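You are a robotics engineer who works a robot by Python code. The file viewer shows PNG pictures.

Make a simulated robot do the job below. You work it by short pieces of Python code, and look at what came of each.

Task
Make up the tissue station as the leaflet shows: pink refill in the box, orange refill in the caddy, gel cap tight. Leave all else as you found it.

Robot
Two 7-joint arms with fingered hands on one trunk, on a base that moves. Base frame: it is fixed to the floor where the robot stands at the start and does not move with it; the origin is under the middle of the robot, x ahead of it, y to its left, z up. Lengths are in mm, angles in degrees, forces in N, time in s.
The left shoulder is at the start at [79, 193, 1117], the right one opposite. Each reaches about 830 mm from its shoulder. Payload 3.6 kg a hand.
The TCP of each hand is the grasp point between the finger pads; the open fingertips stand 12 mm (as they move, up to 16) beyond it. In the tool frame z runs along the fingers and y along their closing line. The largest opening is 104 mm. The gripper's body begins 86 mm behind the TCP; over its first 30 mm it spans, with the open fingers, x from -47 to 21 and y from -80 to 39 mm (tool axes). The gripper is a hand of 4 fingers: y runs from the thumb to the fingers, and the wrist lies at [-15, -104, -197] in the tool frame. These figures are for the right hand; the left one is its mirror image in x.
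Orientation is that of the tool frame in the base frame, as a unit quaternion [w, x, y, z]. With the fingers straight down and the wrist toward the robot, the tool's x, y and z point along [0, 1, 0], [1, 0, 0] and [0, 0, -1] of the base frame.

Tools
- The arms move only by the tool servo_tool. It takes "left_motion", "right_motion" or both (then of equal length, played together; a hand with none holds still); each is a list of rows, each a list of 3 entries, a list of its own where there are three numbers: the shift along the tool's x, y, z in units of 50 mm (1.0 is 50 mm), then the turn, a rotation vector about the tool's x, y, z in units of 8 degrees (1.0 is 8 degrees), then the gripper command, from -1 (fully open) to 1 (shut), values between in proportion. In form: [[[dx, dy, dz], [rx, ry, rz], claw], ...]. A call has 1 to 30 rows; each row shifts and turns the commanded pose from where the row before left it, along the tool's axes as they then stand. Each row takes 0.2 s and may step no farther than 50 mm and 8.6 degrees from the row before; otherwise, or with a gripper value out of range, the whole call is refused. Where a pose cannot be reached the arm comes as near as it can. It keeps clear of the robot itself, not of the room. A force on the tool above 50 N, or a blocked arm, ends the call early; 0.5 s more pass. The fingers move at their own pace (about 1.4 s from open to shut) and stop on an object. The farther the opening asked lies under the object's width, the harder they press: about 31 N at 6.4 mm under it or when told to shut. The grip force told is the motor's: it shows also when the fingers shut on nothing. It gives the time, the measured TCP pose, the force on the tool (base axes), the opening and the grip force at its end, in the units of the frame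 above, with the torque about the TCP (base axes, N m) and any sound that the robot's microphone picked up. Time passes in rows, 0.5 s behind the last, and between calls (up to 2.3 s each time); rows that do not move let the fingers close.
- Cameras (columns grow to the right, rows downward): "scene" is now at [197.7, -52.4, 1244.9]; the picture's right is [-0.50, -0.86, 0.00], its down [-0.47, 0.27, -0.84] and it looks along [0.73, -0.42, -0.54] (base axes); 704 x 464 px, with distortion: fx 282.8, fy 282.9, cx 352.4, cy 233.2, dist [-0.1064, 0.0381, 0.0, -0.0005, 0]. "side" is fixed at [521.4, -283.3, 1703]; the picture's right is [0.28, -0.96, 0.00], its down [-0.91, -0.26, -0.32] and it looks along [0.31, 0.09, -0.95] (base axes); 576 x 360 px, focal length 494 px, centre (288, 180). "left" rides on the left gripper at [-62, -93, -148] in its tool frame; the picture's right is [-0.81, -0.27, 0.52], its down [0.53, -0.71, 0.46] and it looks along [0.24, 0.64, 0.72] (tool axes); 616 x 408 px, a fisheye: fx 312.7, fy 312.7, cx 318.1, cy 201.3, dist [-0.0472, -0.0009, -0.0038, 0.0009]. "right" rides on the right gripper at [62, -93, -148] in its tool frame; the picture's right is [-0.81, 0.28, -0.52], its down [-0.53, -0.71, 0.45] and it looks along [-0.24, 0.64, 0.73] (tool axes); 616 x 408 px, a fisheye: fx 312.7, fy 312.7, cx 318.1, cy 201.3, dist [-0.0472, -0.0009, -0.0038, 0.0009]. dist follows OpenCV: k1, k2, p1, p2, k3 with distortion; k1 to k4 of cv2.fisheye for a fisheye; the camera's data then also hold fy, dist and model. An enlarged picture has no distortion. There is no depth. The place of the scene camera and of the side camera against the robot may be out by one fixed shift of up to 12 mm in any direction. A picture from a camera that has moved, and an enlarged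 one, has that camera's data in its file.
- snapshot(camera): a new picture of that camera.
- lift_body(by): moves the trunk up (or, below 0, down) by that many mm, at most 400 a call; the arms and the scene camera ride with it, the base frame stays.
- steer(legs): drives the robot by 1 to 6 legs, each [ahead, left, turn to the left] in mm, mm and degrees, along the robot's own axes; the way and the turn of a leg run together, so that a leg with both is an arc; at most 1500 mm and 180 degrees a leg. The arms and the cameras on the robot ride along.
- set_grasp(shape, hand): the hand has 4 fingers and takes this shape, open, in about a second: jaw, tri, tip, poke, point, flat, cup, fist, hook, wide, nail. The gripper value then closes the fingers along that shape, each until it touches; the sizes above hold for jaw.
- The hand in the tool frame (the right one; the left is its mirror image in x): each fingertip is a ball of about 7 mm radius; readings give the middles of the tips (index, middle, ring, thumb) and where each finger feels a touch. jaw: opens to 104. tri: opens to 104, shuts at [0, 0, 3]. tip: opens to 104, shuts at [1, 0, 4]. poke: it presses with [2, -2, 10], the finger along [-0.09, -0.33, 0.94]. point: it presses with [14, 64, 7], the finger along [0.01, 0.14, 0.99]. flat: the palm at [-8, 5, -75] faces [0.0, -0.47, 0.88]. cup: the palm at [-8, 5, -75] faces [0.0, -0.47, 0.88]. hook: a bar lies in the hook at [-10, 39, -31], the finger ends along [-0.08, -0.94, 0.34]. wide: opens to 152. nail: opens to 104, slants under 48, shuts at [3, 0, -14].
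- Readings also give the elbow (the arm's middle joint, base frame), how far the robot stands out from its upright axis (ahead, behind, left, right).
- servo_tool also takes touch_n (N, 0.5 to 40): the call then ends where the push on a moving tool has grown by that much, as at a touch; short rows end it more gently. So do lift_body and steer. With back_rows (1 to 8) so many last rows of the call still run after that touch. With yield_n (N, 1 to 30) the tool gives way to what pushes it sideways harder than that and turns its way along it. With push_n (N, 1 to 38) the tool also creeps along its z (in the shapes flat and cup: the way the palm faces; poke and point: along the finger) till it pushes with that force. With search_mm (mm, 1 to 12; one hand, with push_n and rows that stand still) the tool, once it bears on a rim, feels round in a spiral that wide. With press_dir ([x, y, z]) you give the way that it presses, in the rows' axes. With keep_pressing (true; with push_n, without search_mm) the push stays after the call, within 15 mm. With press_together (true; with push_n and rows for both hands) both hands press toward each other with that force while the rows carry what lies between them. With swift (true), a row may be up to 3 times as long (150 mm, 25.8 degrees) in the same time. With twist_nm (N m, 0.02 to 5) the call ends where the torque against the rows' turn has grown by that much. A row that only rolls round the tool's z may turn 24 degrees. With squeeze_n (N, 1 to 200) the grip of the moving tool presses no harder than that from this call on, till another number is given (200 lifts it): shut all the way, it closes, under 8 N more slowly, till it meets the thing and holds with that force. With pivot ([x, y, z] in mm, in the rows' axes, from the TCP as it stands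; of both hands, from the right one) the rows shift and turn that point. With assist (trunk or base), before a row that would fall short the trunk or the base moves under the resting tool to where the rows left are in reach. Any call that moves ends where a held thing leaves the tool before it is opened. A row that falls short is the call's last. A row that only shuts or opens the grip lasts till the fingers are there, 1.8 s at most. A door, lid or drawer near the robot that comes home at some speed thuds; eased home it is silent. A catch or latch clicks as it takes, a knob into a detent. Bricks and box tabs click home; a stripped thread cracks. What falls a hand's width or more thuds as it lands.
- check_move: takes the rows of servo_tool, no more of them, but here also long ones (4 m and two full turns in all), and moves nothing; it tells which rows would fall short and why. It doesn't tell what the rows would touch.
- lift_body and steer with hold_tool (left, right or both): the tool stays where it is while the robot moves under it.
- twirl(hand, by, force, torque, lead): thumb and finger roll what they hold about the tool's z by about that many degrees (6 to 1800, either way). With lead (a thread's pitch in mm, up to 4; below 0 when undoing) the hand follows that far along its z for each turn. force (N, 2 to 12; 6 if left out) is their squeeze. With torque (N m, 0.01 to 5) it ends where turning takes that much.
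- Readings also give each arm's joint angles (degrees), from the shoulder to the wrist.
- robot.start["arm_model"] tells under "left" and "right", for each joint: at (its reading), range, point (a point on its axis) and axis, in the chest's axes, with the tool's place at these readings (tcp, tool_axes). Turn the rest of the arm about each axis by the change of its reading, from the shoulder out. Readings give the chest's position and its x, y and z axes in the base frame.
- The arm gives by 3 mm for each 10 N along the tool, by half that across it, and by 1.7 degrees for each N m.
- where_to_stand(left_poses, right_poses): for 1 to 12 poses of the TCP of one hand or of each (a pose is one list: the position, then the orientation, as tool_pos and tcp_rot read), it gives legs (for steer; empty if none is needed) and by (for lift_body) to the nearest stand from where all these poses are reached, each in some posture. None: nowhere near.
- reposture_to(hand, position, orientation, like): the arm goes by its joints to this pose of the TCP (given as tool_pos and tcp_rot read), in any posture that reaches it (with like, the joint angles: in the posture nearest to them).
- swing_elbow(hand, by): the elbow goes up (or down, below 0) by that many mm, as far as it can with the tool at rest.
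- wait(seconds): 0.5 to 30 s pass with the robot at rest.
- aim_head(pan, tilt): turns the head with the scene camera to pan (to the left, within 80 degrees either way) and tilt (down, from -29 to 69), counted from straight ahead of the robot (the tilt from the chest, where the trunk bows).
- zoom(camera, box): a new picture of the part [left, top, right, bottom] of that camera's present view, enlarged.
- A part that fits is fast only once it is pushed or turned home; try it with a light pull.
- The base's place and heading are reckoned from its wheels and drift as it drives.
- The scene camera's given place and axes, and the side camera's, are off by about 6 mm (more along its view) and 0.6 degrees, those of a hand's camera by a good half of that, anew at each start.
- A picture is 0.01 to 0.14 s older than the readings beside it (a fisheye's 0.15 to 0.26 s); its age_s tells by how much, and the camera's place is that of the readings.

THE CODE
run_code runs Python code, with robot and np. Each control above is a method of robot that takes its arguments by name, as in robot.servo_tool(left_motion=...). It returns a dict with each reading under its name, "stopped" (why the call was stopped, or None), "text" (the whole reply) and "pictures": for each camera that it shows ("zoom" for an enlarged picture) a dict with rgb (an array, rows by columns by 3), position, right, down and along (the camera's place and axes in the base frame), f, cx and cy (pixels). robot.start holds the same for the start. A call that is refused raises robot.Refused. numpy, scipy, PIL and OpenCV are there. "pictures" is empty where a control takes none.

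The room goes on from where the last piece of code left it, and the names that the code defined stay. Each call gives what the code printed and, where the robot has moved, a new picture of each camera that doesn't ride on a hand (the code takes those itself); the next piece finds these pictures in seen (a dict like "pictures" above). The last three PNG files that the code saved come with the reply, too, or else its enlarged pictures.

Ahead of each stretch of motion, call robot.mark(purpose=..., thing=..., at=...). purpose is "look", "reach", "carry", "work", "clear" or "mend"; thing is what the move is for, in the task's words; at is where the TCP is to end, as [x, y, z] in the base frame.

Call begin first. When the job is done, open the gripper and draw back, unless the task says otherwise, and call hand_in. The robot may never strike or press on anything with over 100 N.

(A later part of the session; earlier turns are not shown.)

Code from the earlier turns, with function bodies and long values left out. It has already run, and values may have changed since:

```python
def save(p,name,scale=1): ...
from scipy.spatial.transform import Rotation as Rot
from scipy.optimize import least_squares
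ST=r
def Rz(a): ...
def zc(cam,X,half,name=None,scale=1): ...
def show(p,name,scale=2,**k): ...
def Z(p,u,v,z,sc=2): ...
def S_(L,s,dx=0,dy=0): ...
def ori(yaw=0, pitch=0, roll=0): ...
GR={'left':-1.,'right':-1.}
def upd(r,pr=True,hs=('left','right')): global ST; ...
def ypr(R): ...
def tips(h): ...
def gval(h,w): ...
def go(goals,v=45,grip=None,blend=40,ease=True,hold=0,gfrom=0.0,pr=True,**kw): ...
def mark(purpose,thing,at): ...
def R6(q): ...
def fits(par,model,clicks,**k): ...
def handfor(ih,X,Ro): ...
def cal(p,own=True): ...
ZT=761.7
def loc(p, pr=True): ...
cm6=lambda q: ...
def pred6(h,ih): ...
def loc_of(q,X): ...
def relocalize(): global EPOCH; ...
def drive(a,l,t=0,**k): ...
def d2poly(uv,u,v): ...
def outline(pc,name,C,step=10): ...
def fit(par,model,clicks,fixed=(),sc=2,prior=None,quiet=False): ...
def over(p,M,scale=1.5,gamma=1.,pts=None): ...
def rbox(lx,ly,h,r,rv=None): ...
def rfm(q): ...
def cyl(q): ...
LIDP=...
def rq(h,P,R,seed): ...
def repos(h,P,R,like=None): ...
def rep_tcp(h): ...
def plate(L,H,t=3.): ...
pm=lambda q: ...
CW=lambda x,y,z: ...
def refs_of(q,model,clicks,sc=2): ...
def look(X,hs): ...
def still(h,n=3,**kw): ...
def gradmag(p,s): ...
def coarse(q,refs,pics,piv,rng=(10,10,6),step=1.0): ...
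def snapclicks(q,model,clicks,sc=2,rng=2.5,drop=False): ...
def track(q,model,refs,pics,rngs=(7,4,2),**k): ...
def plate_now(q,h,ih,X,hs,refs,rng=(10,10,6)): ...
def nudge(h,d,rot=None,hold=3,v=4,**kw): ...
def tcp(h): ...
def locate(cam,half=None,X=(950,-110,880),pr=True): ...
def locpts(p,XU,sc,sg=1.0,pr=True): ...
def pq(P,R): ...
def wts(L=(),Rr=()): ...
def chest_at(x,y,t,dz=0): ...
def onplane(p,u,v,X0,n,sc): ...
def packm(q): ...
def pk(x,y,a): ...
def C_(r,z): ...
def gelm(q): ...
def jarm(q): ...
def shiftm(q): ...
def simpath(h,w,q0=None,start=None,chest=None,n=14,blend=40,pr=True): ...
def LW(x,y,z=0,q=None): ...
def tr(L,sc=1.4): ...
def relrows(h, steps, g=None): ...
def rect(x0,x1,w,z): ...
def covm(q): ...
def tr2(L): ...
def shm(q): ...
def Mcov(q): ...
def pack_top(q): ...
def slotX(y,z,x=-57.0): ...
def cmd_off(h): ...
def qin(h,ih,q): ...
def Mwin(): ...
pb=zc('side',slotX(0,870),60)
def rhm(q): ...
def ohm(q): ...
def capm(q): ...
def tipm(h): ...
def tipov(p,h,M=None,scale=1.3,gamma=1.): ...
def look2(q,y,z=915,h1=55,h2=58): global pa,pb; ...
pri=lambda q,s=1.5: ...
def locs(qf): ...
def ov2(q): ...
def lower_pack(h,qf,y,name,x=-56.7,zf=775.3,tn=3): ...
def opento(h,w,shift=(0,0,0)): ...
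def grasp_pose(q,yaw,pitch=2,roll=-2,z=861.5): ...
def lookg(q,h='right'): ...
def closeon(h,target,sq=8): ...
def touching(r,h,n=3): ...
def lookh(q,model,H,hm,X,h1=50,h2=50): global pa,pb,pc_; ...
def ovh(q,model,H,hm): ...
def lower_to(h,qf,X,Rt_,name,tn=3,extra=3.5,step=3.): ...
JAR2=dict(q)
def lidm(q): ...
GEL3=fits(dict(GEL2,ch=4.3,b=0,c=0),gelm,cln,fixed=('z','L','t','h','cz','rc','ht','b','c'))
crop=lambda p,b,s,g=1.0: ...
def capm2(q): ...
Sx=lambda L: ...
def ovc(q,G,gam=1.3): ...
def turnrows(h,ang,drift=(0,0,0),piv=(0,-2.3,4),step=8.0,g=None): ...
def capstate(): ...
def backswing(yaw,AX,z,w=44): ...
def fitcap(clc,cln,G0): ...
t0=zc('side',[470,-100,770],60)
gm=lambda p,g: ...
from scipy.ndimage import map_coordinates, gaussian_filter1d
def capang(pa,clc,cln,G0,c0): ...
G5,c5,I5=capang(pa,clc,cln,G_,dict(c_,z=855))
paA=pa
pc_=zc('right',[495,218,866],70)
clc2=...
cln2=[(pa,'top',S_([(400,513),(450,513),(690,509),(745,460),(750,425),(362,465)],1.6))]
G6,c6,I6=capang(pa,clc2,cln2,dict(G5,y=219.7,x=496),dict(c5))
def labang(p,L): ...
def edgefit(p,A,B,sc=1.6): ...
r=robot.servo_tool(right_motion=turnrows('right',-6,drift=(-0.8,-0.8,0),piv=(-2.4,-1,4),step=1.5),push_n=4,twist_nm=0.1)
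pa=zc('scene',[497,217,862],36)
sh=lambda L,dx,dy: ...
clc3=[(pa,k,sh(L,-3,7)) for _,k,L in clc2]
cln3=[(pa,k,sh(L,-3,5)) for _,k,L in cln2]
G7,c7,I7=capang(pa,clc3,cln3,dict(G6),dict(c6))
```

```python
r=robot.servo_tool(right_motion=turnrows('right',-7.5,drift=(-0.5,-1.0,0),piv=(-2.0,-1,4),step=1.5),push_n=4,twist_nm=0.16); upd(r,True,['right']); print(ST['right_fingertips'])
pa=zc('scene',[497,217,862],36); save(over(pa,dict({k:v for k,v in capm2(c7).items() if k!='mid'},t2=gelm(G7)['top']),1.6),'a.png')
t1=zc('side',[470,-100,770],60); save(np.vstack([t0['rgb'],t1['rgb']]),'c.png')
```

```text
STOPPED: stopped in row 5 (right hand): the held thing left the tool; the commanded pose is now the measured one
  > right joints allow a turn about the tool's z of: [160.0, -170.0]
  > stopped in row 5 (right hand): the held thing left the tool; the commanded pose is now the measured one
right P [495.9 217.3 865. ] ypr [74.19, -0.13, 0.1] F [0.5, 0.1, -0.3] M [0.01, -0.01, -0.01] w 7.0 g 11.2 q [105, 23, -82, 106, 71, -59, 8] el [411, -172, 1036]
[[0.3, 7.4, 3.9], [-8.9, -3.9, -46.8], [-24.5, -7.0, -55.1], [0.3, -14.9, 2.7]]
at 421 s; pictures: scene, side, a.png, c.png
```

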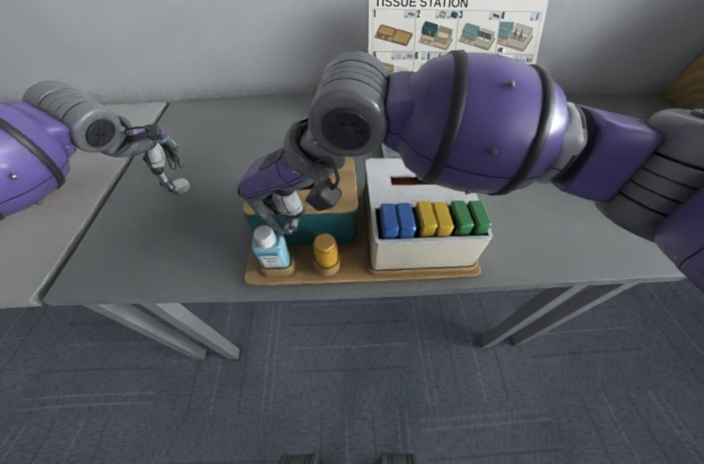

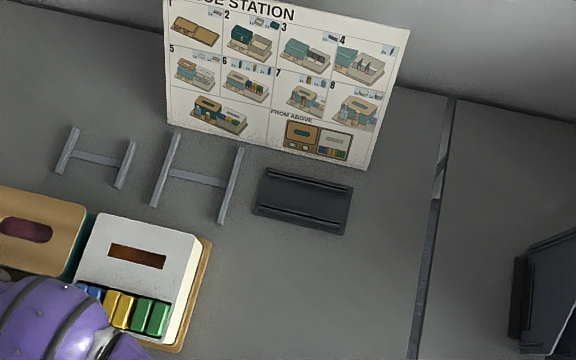

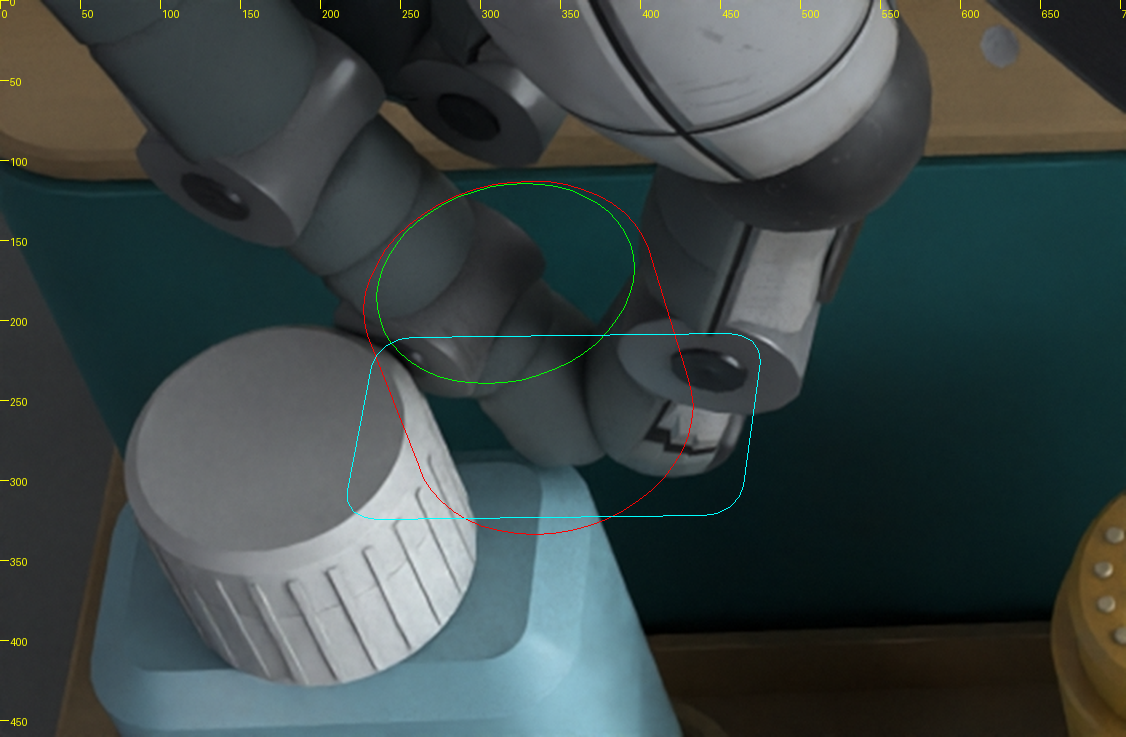

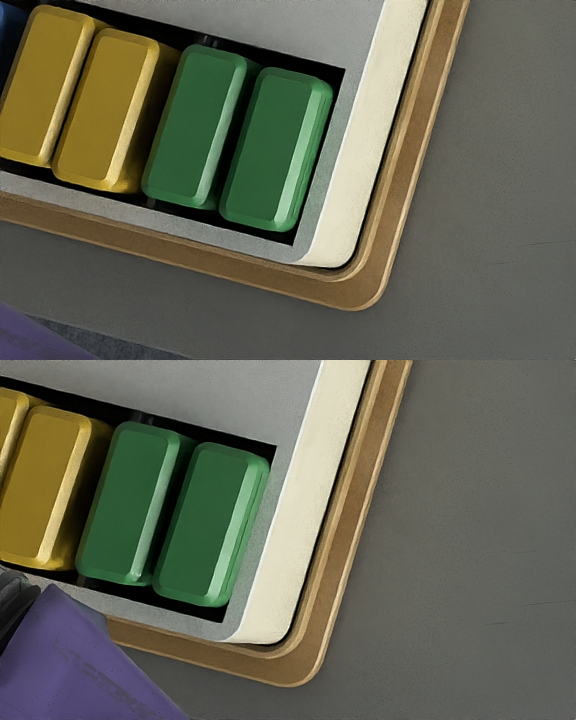

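```python
print(ST['text'][-600:])
pa=zc('scene',[482,240,858],36); show(pa,'a.png',1.6)
ov=zc('scene',[540,80,810],135); show(ov,'b.png',1.6)
sd=zc('side',[540,0,830],110); show(sd,'c.png',2)
```

```text
6.8], [-24.5, -7.0, -55.1], [0.3, -14.9, 2.7]]
right_joint angles: [105.1, 23.3, -82.1, 106.4, 70.9, -58.7, 8.4]
right_elbow: [411.0, -171.6, 1035.5]
right joints allow a turn about the tool's z of: [160.0, -170.0]
trunk travel left (down, up): [-352.0, 184.0]
robot x, y, heading: [47.5, 118.4, -0.0]
stands out: [705.0, 273.0, 504.0, 349.0]
chest position: [108.1, 117.5, 1131.1]
chest axes: [[0.8528, 0.0019, -0.5222], [-0.0022, 1.0, 0.0], [0.5222, 0.0011, 0.8528]]
head pan, tilt: [0.0, 54.0]
stopped in row 5 (right hand): the held thing left the tool; the commanded pose is now the measured one
at 421 s; pictures: a.png, b.png, c.png
```

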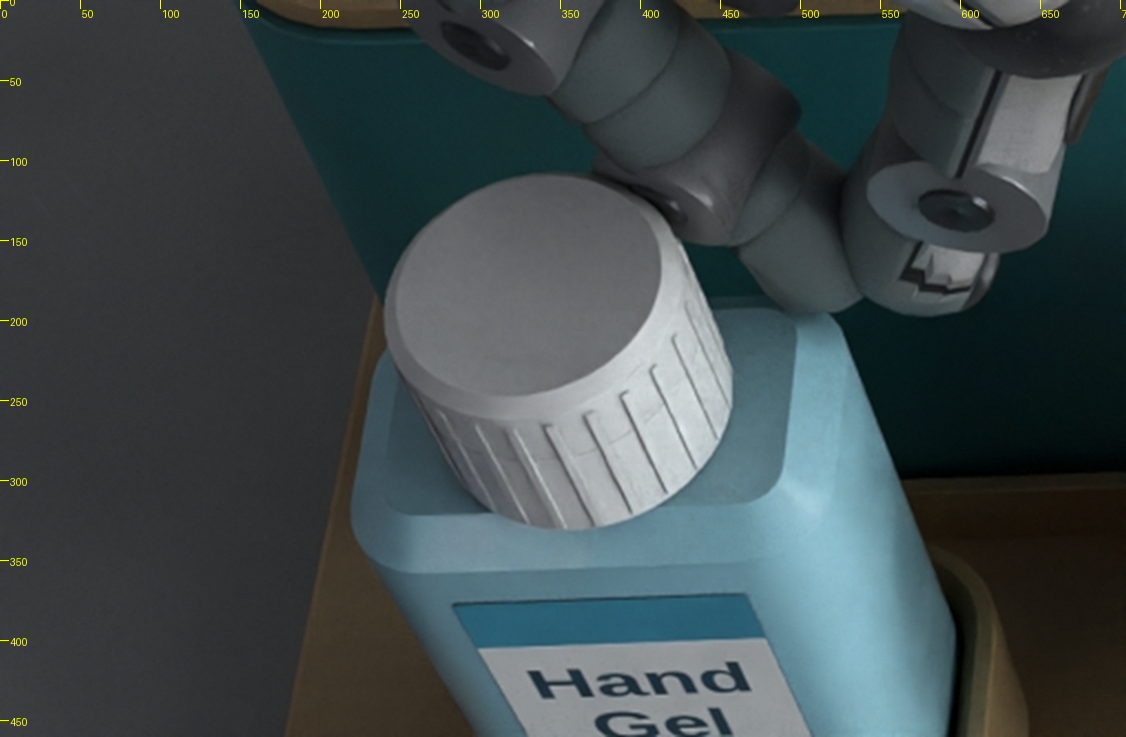

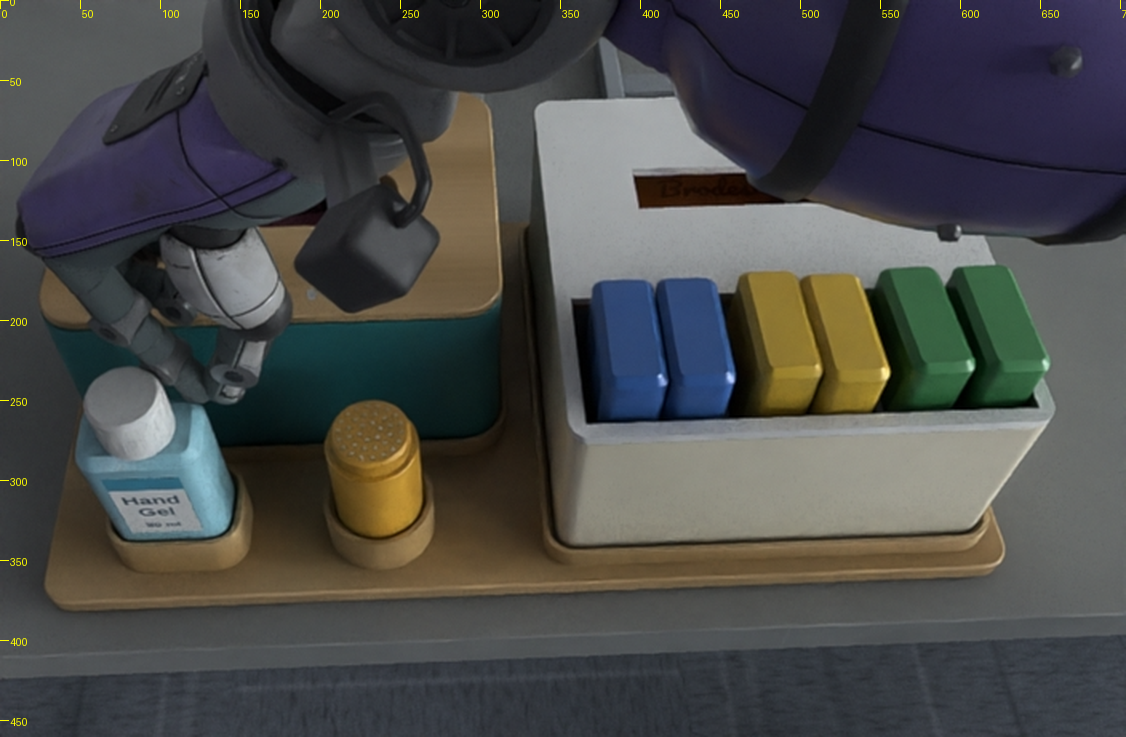

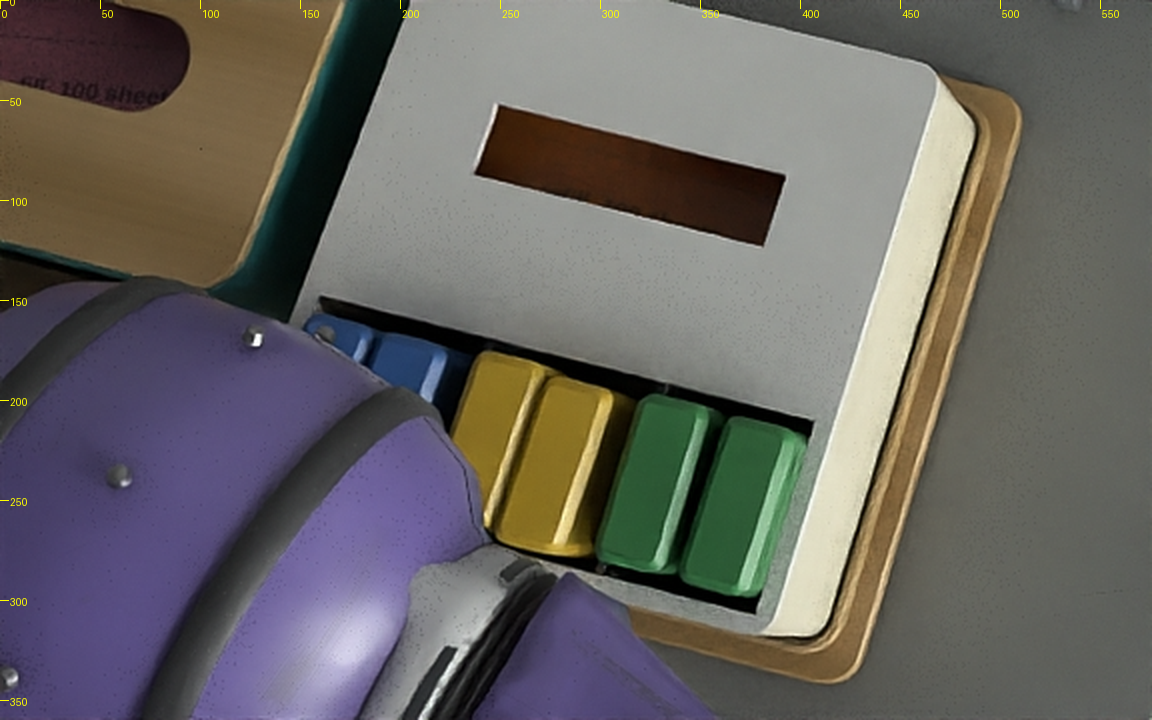

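```python
W=[Z(sd,u,v,860,2) for u,v in [(320,296),(815,421),(757,612)]]; print(np.round(W,1)); print(np.round(Mwin()['win'],1))
d=W[0]-W[1]; print('angle',np.degrees(np.arctan2(d[1],d[0]))-90)
clc4=[(pa,'top',S_([(396,300),(420,238),(480,191),(550,175),(620,195),(660,260),(640,325),(580,378),(500,394),(430,365)],1.6)),
     (pa,'H',S_([(470,490),(515,520),(570,529),(640,513),(700,465),(732,390),(384,310)],1.6))]
cln4=[(pa,'top',S_([(430,515),(470,513),(720,505),(785,450),(793,370),(750,308),(388,460)],1.6))]
X=Z(pa,528,285,877,1.6); print(X)
G8,c8,I8=capang(pa,clc4,cln4,dict(G7,x=X[0],y=X[1],a=92),dict(c7))
print('label angle',labang(pa,edgefit(pa,(480,648),(765,638))))
print([np.round(Z(ov,u,v,ZT+10,1.6)) for u,v in [(70,600),(990,567)]],[np.round(Z(ov,u,v,ZT,1.6)) for u,v in [(20,655),(1100,613)]])
```

```text
[[536.2  76.3 860. ]
 [543.1 -89.1 860. ]
 [484.3 -91.9 860. ]]
[[ 494.5 -112.3  860. ]
 [ 488.4   54.1  860. ]
 [ 548.2   56.2  860. ]
 [ 554.3 -110.1  860. ]
 [ 494.5 -112.3  860. ]]
angle 2.3856187735141674
[477.92 238.41 877.  ]
x=479.31(0.1) y=238.46(0.1) a=93.29(0.5) | res rms 1.31 max 2.4
y=238.70(0.1) z=853.99(0.1) | res rms 2.84 max 7.4
bottle a 93.3 cap gap -0.26 ribs [ 81.7  97.5 113.2 128.7 144.2 159.7]
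label angle 92.1469772424877
[array([451., 282., 772.]), array([ 465., -100.,  772.])] [array([432., 301., 762.]), array([ 448., -146.,  762.])]
at 421 s; pictures: none, as the robot has not moved
```

```python
off=cmd_off('right'); P,R=tcp('right'); print(off)
PRr=np.array([560,-190,975.]); wr=[(P+[0,0,75],R),(PRr,ori(50,3,0))]
mark('clear','gel cap',PRr)
r=go({'right':wr},v=40,blend=25,grip={'right':gval('right',40)},gfrom=0.3)
ha=zc('scene',[484,195,820],60); save(over(ha,dict(gelm(dict(GEL3,x=483,y=237.8,a=92)),**{k+'2':v for k,v in jarm(dict(JAR2,x=486.5,y=154.5,z=772,b=0,c=0)).items()}),1.5),'a.png')
hb=zc('side',[484,170,820],50); save(over(hb,{k+'2':v for k,v in jarm(dict(JAR2,x=486.5,y=154.5,z=772,b=0,c=0)).items()},2),'b.png')
la=zc('scene',[684.7,490.9,782],24); save(tipov(la,'left',lidm(dict(LIDP,ch=1.4)),1.5),'c.png')
```

```text
[-0.15 -0.49  2.13]
  > right joints allow a turn about the tool's z of: [190.0, -140.0]
right P [ 561.1  -188.28  973.2 ] ypr [50.29, 3.1, 0.51] F [-0.8, -0.1, 0.0] M [0.01, 0.01, 0.0] w 40.8 g 0.1 q [104, 75, -62, 98, 107, -67, -31] el [232, -368, 1106]
at 424 s; pictures: scene, side, a.png, b.png, c.png
```

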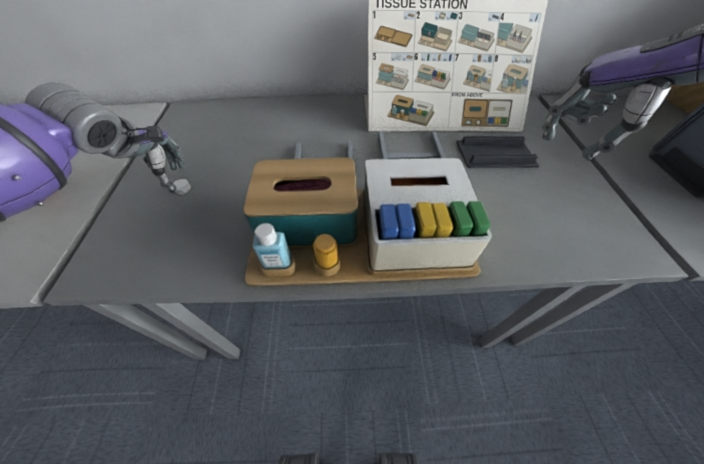

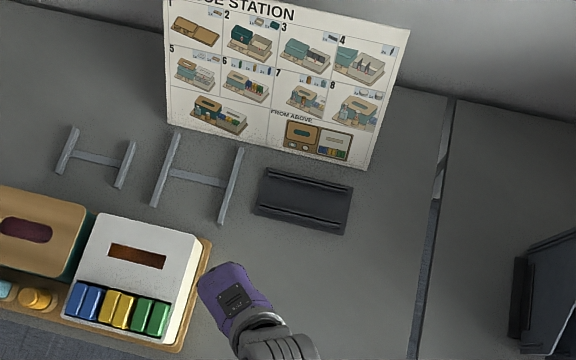

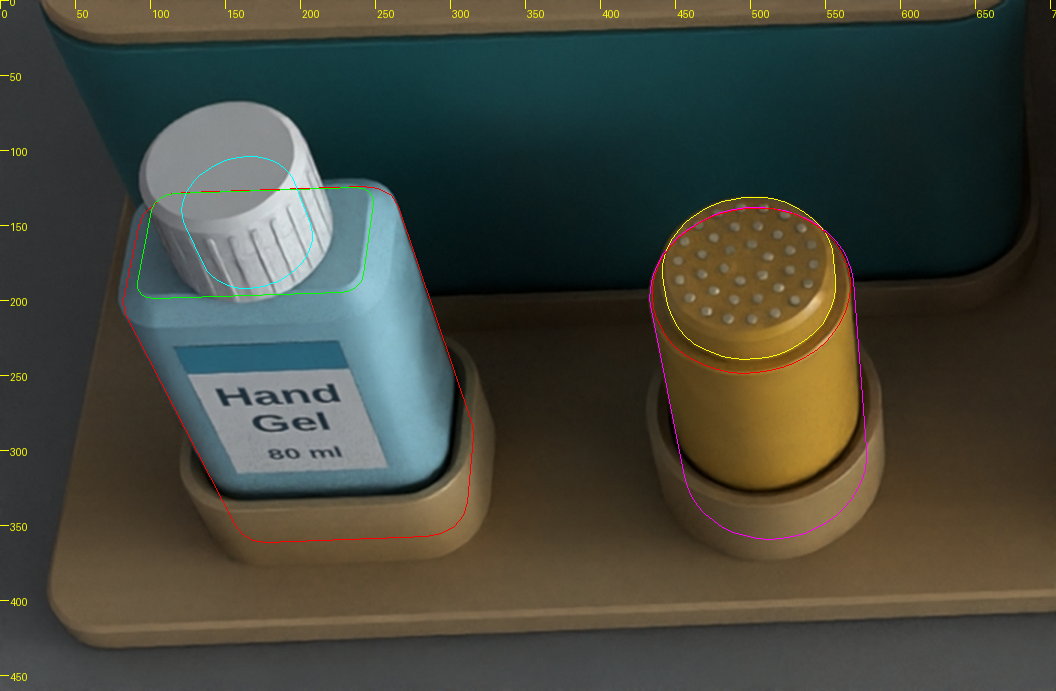

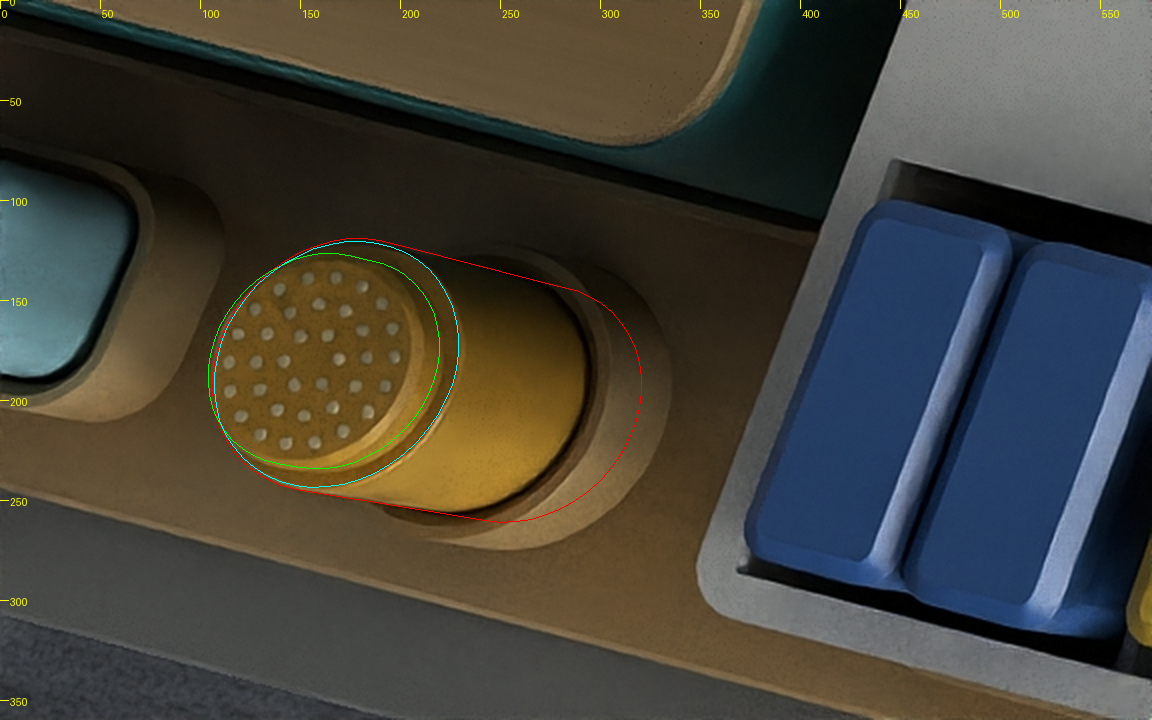

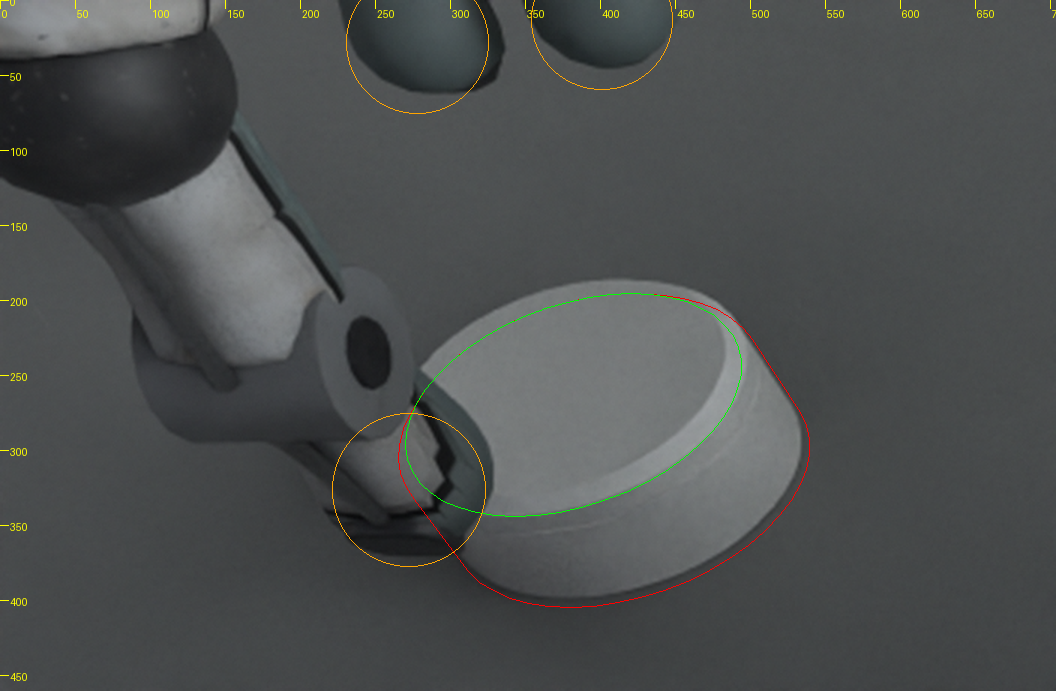

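```python
cl=[(la,'top',S_([(440,352),(520,304),(620,280),(690,289),(725,340),(700,410),(620,472),(530,500)],1.5)),
    (la,'H',S_([(480,570),(570,597),(680,574),(760,518),(801,440),(770,365),(735,312)],1.5))]
LID=fits(dict(LIDP,ch=1.4,cz=1.4,b=0,c=0),capm2,cl,fixed=('a','z','b','c'))
clj=[(ha,'Hn',S_([(663,270),(690,222),(750,199),(810,218),(835,275),(750,358),(700,347),(800,340)],1.5)),
     (ha,'Hb',S_([(655,310),(670,390),(858,370),(853,290)],1.5)),
     (hb,'Hn',S_([(213,380),(245,295),(320,256),(240,445),(310,468),(438,350),(400,435)],2)),
     (hb,'Hb',S_([(480,270),(540,286),(360,497),(430,508)],2))]
JAR3=fits(dict(JAR2,x=486.3,y=154.3,z=772,b=0,c=0,r=18,rn=15.3),jarm,clj,fixed=('a','b','c','h','ht'))
P,R=tcp('left'); d=np.array([LID['x']*0.5+LIDP['x']*0.5,LID['y']*0.5+LIDP['y']*0.5,0])-R@[0,-1.0,3.3]*[1,1,0]-P*[1,1,0]; print(d)
Qr=Rot.from_matrix(ori(12,0,0)@R.T)
mark('reach','toothpick lid',P+d+[0,0,-26])
zs=[-5,-11,-16,-20,-22,-23.5,-25,-26.5,-28,-29.5]
r=robot.servo_tool(left_motion=relrows('left',[(d*min(1,(i+1)/2)+[0,0,z],Qr.as_matrix()) for i,z in enumerate(zs)]),touch_n=2); upd(r,True,['left']); print(tips('left'))
la=zc('scene',[684.7,490.9,772],24); save(tipov(la,'left',capm2(LID),1.5),'a.png'); lb=zc('left',[684.7,490.9,772],80); save(tipov(lb,'left',capm2(LID),1.5),'b.png')
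```

```text
x=686.15(0.1) y=491.98(0.1) r=18.38(0.1) h=13.49(0.1) ch=1.75(0.1) cz=-530.06(0.0) | res rms 1.51 max 3.2
x=486.38(0.1) y=154.62(0.1) z=772.08(0.2) r=17.92(0.1) rn=15.18(0.1) | res rms 1.11 max 2.1
[2.29 0.55 0.  ]
STOPPED: stopped in row 10 (left hand): the force on the tool changed by as much as was asked; the commanded pose now lies on the row's line, as far along as the tool got
  > left joints allow a turn about the tool's z of: [60.0, -90.0]
  > stopped in row 10 (left hand): the force on the tool changed by as much as was asked; the commanded pose now lies on the row's line, as far along as the tool got
left P [687.53 492.16 773.3 ] ypr [12.11, -0.0, 0.0] F [0.0, 0.2, 0.6] M [0.0, 0.02, -0.03] w 55.4 g 0.0 q [89, 53, -67, 75, 50, -51, 41] el [307, 545, 1021]
[[723.43 490.25 769.6 ]
 [719.41 508.51 769.8 ]
 [675.13 515.17 827.1 ]
 [652.28 483.88 769.5 ]]
at 427 s; pictures: scene, side, a.png, b.png
```

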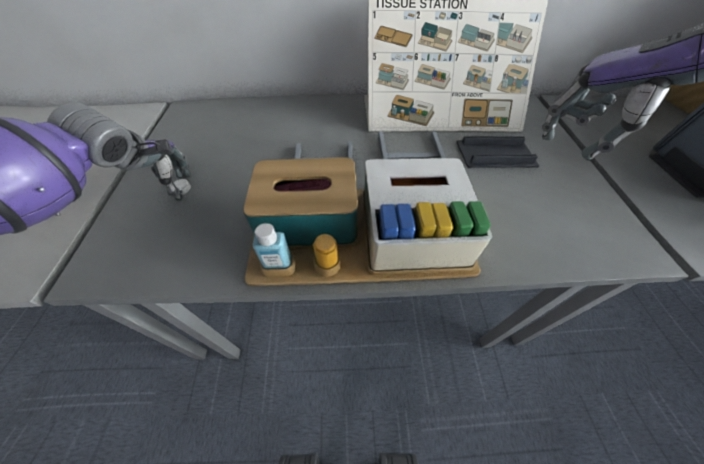

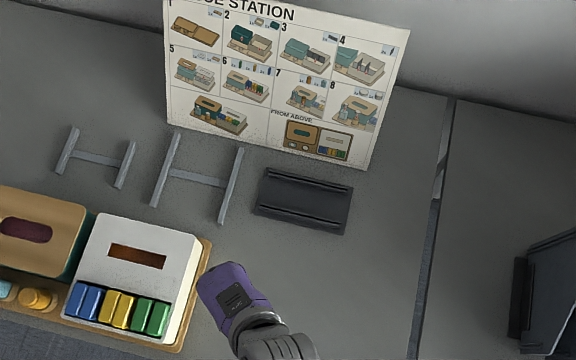

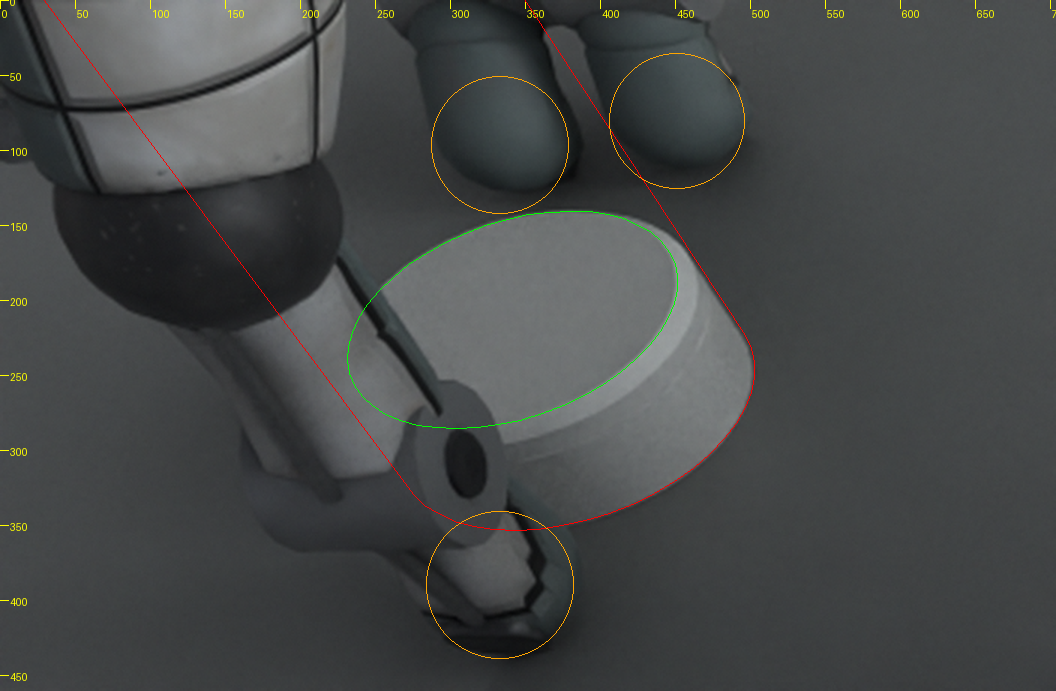

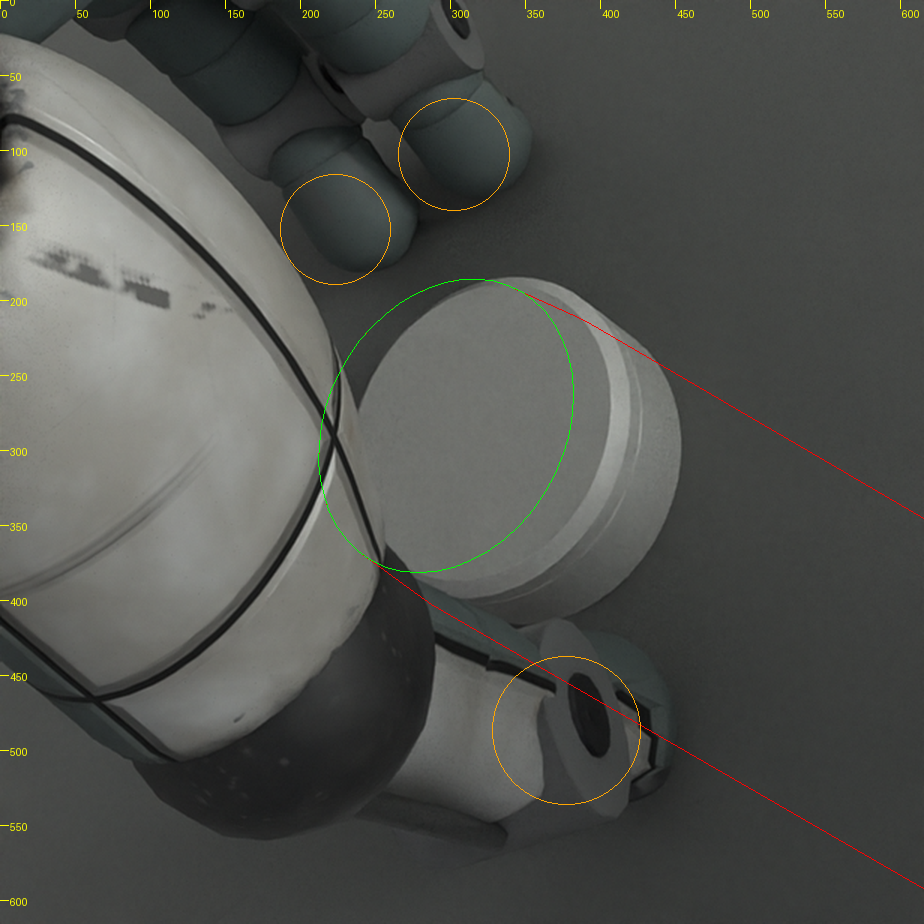

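```python
LID.update(cz=1.5,h=13.3)
P,R=tcp('left'); d=R@[0,-1.8,0]+[0,0,0.8]
r=robot.servo_tool(left_motion=relrows('left',[(d,None)])+[[[0,0,0],[0,0,0],1.]],squeeze_n=8); GR['left']=1.; upd(r,True,['left']); print(ST['left_fingertips'])
la=zc('scene',[684.7,490.9,772],24); save(tipov(la,'left',capm2(LID),1.5),'a.png'); refL=zc('left',[684.7,490.9,772],80); save(tipov(refL,'left',capm2(LID),1.5),'b.png')
```

```text
> left joints allow a turn about the tool's z of: [60.0, -90.0]
left P [685.33 491.36 774.8 ] ypr [12.11, -0.0, 0.0] F [0.2, 1.0, 0.3] M [0.0, 0.0, 0.04] w 30.2 g 8.2 q [89, 54, -67, 76, 49, -51, 41] el [302, 547, 1022]
    left_touch [[-6.6, 16.2, 3.8], [5.6, 16.0, 3.4], None, [-0.5, -19.1, 3.1]]
[[-9.7, 21.2, 4.2], [8.3, 20.5, 3.9], [25.0, -6.6, -57.7], [0.5, -25.5, 3.6]]
at 429 s; pictures: scene, side, a.png, b.png
```

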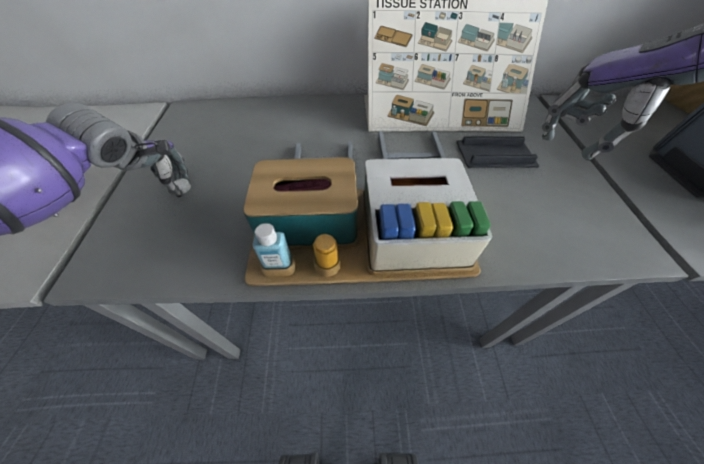

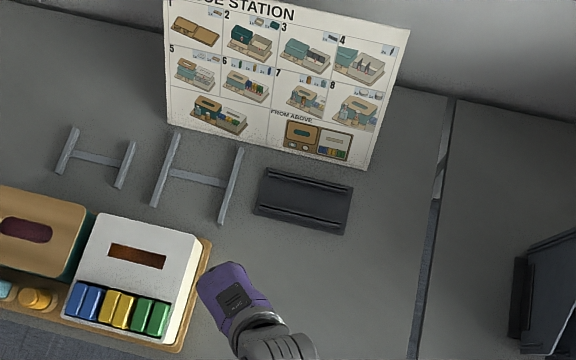

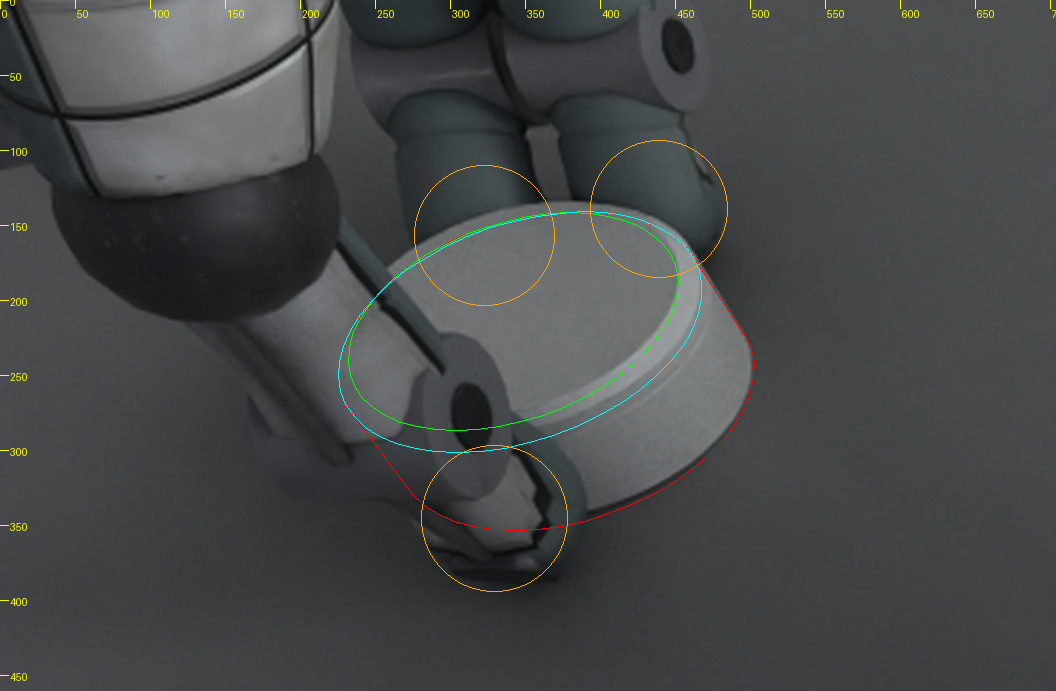

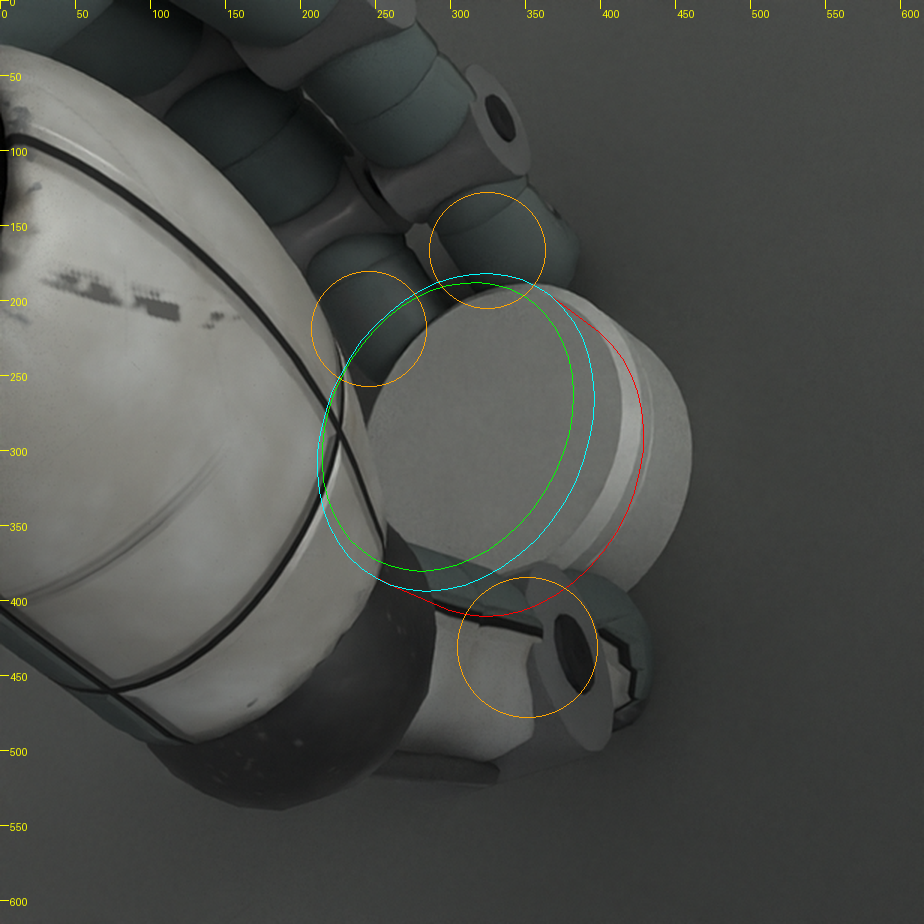

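```python
P,R=tcp('left'); IHL=(np.array([-0.4,-1.0,12.8]),R.T@np.eye(3))
Pq,Rq=handfor(IHL,[JAR3['x']-2,JAR3['y']-1.2,848],Rz(-96)); print(Pq,ypr(Rq))
wl=[(P+[-3,-3,70],R),(np.array([555,320,920.]),ori(-45,0,0)),(Pq+[0,0,58],Rq),(Pq,Rq)]
mark('carry','toothpick lid',Pq)
r=go({'left':wl},v=44,blend=28,hold=1)
q=qin('left',IHL,LID); print({k:round(float(q[k]),2) for k in 'xyzabc'})
def lookl(q):
    global pa,pb,pc_
    X=np.array([JAR3['x'],JAR3['y'],845.]); pa=zc('scene',X,28); pb=zc('side',X,26); pc_=zc('left',X,70); ovl(q)
def ovl(q):
    M={k:v for k,v in capm2(q).items() if k!='mid'}; M.update({k+'2':v for k,v in jarm(JAR3).items() if k!='Hb'})
    save(over(pa,M,1.5),'a.png'); save(over(pb,M,1.6),'b.png'); save(over(pc_,M,1.5),'c.png')
lookl(q)
```

```text
[484.89 152.47 860.8 ] [-83.89, -0.0, 0.0]
  > left joints allow a turn about the tool's z of: [170.0, -160.0]
left P [484.71 150.61 860.3 ] ypr [-84.34, -0.23, -0.1] F [-1.1, 0.0, 0.4] M [-0.03, 0.02, 0.01] w 28.0 g 7.8 q [94, 43, -70, 114, 85, -64, -20] el [352, 501, 1017]
    left_touch [[-6.5, 15.6, 4.5], [7.3, 15.6, 3.5], None, [0.9, -17.8, 2.5]]
{'x': 484.19, 'y': 151.62, 'z': 847.5, 'a': -96.45, 'b': 0.21, 'c': -0.15}
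at 433 s; pictures: scene, side, a.png, b.png, c.png
```

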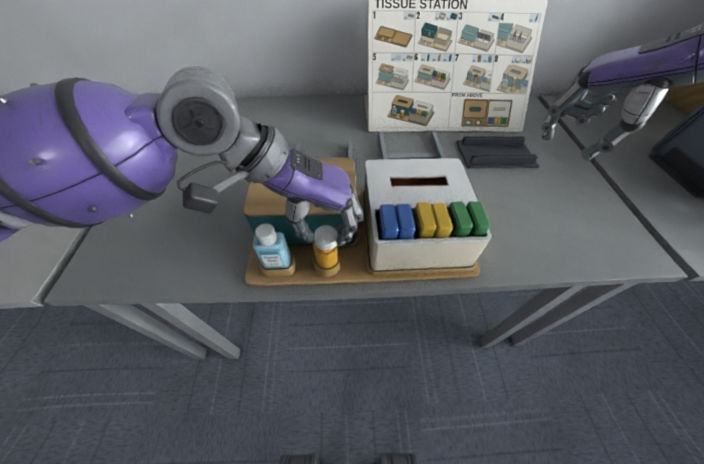

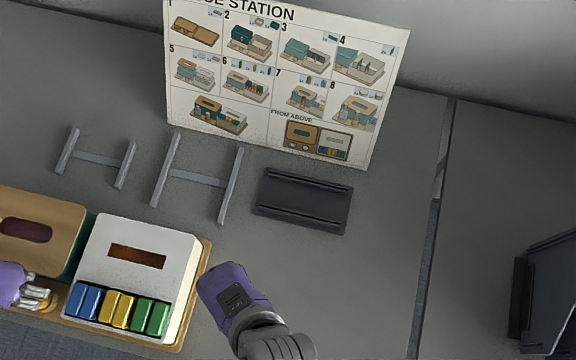

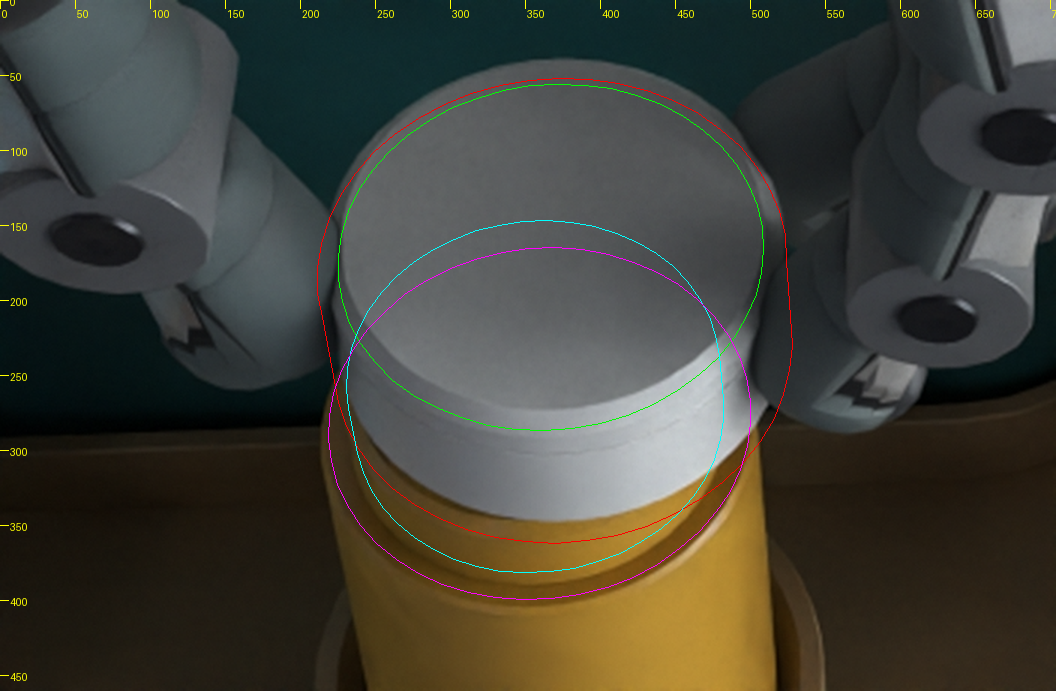

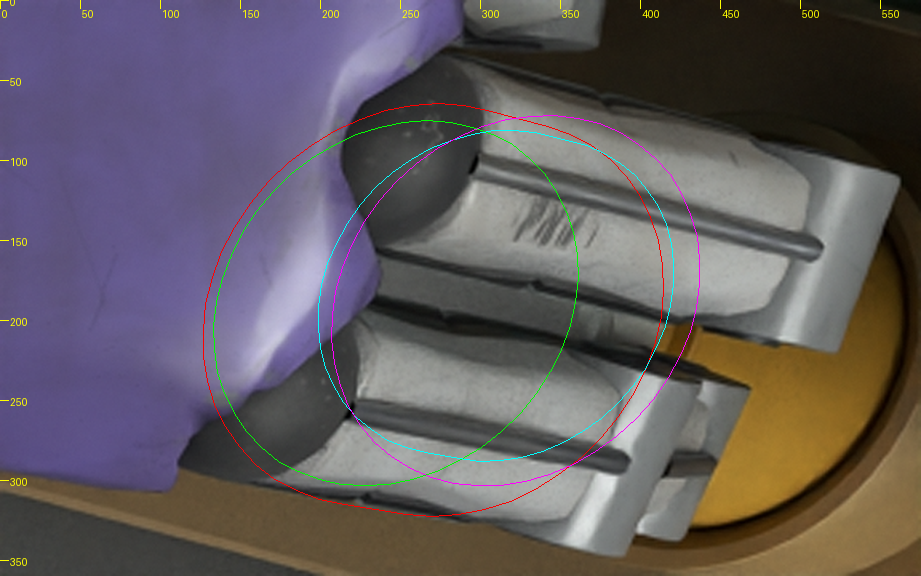

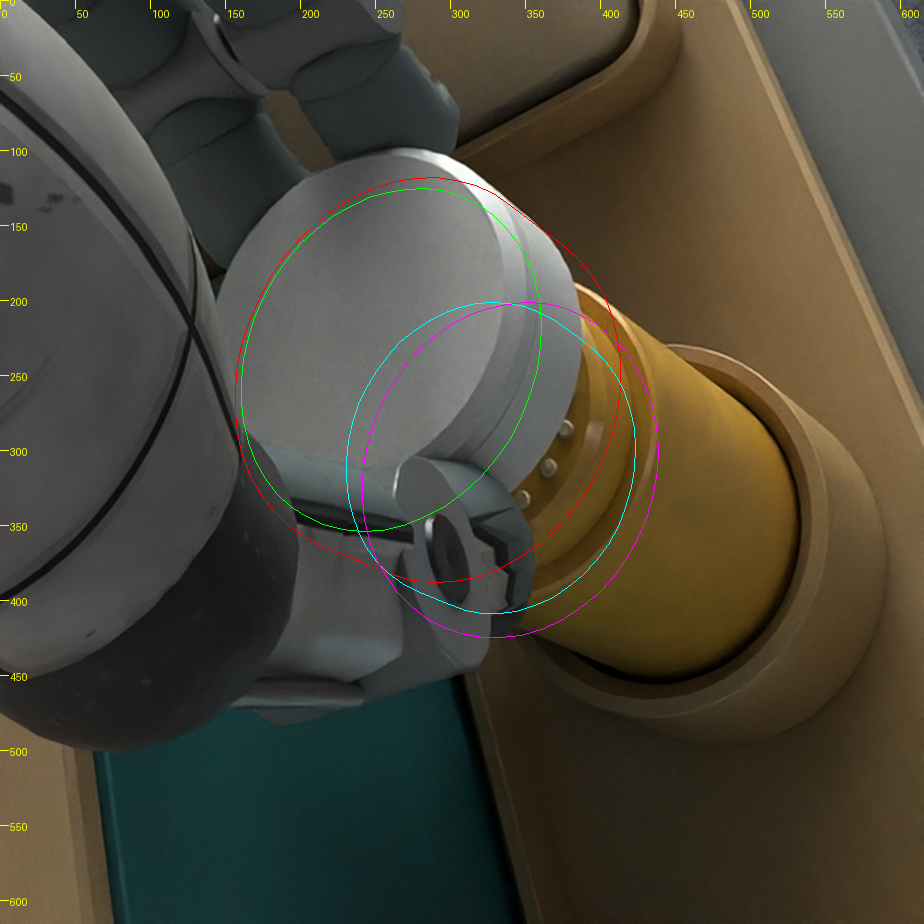

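```python
ja=[(pa,'Hn',S_([(400,535),(450,570),(525,584),(600,570),(670,527),(705,480)],1.5)),(pa,'Hb',S_([(322,450),(340,560),(360,660),(758,450),(766,560),(774,660)],1.5))]
jc=[(pc_,'Hn',S_([(635,440),(620,505),(590,550),(550,578)],1.5)),(pc_,'Hb',S_([(590,289),(640,325),(700,370),(760,425),(540,636),(580,655)],1.5)),(pc_,'sh',S_([(652,430),(642,500),(605,560),(555,595)],1.5))]
Ja=fits(dict(JAR3),jarm,ja,fixed=('a','b','c','h','ht','z','r','rn')); Jc=fits(dict(JAR3),jarm,jc,fixed=('a','b','c','h','ht','r','rn'),prior=dict(z=(772,3)))
la_=[(pa,'H',S_([(365,150),(440,88),(560,59),(680,88),(750,150),(360,430),(430,490),(555,521),(670,494),(740,440)],1.5)),(pa,'top',S_([(375,320),(450,386),(555,409),(660,381),(730,320)],1.5))]
lc_=[(pc_,'H',S_([(240,255),(300,182),(400,149),(460,168),(520,215),(565,265),(582,335),(565,415),(530,465)],1.5)),(pc_,'top',S_([(440,172),(485,220),(501,285),(485,360),(445,425)],1.5))]
def joint(x,ret=False):
    o=[]
    for cl_,J in ((la_,Ja),(lc_,Jc)):
        qq=dict(LID,x=J['x']+x[0],y=J['y']+x[1],z=J['z']+x[2],a=0,b=x[3],c=x[4],r=x[5],h=x[6],ch=x[7]); M=capm2(qq)
        for p,c,L in cl_:
            uv=outline(cal(p),c,np.array(M[c])); o+=[d2poly(uv,u/2,v/2) for u,v in L]
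        if ret: ret.append(qq)
    return np.r_[o,(x[5]-18.4)/.3,(x[6]-13)/.5,(x[7]-1.7)/.3,x[3]/3,x[4]/3]
s=least_squares(joint,[1,-2,76,0,0,18.4,13,1.7],loss='soft_l1',f_scale=1.5); print(np.round(s.x,2),np.sqrt((s.fun**2).mean()))
out=[0]; joint(s.x,out)
for p,qq,J,n in ((pa,out[1],Ja,'a.png'),(pc_,out[2],Jc,'b.png')):
    M={k:v for k,v in capm2(qq).items() if k!='mid'}; M.update({k+'2':v for k,v in jarm(J).items()}); save(over(p,M,1.5),n)
```

```text
x=485.32(0.1) y=154.70(0.0) | res rms 0.89 max 1.9
x=487.27(0.3) y=149.86(0.3) z=766.43(0.8) | res rms 2.50 max 5.7
[-0.97 -3.3  78.28 -4.28  2.84 17.32 14.56  1.88] 5.528690304991927
at 433 s; pictures: a.png, b.png
```

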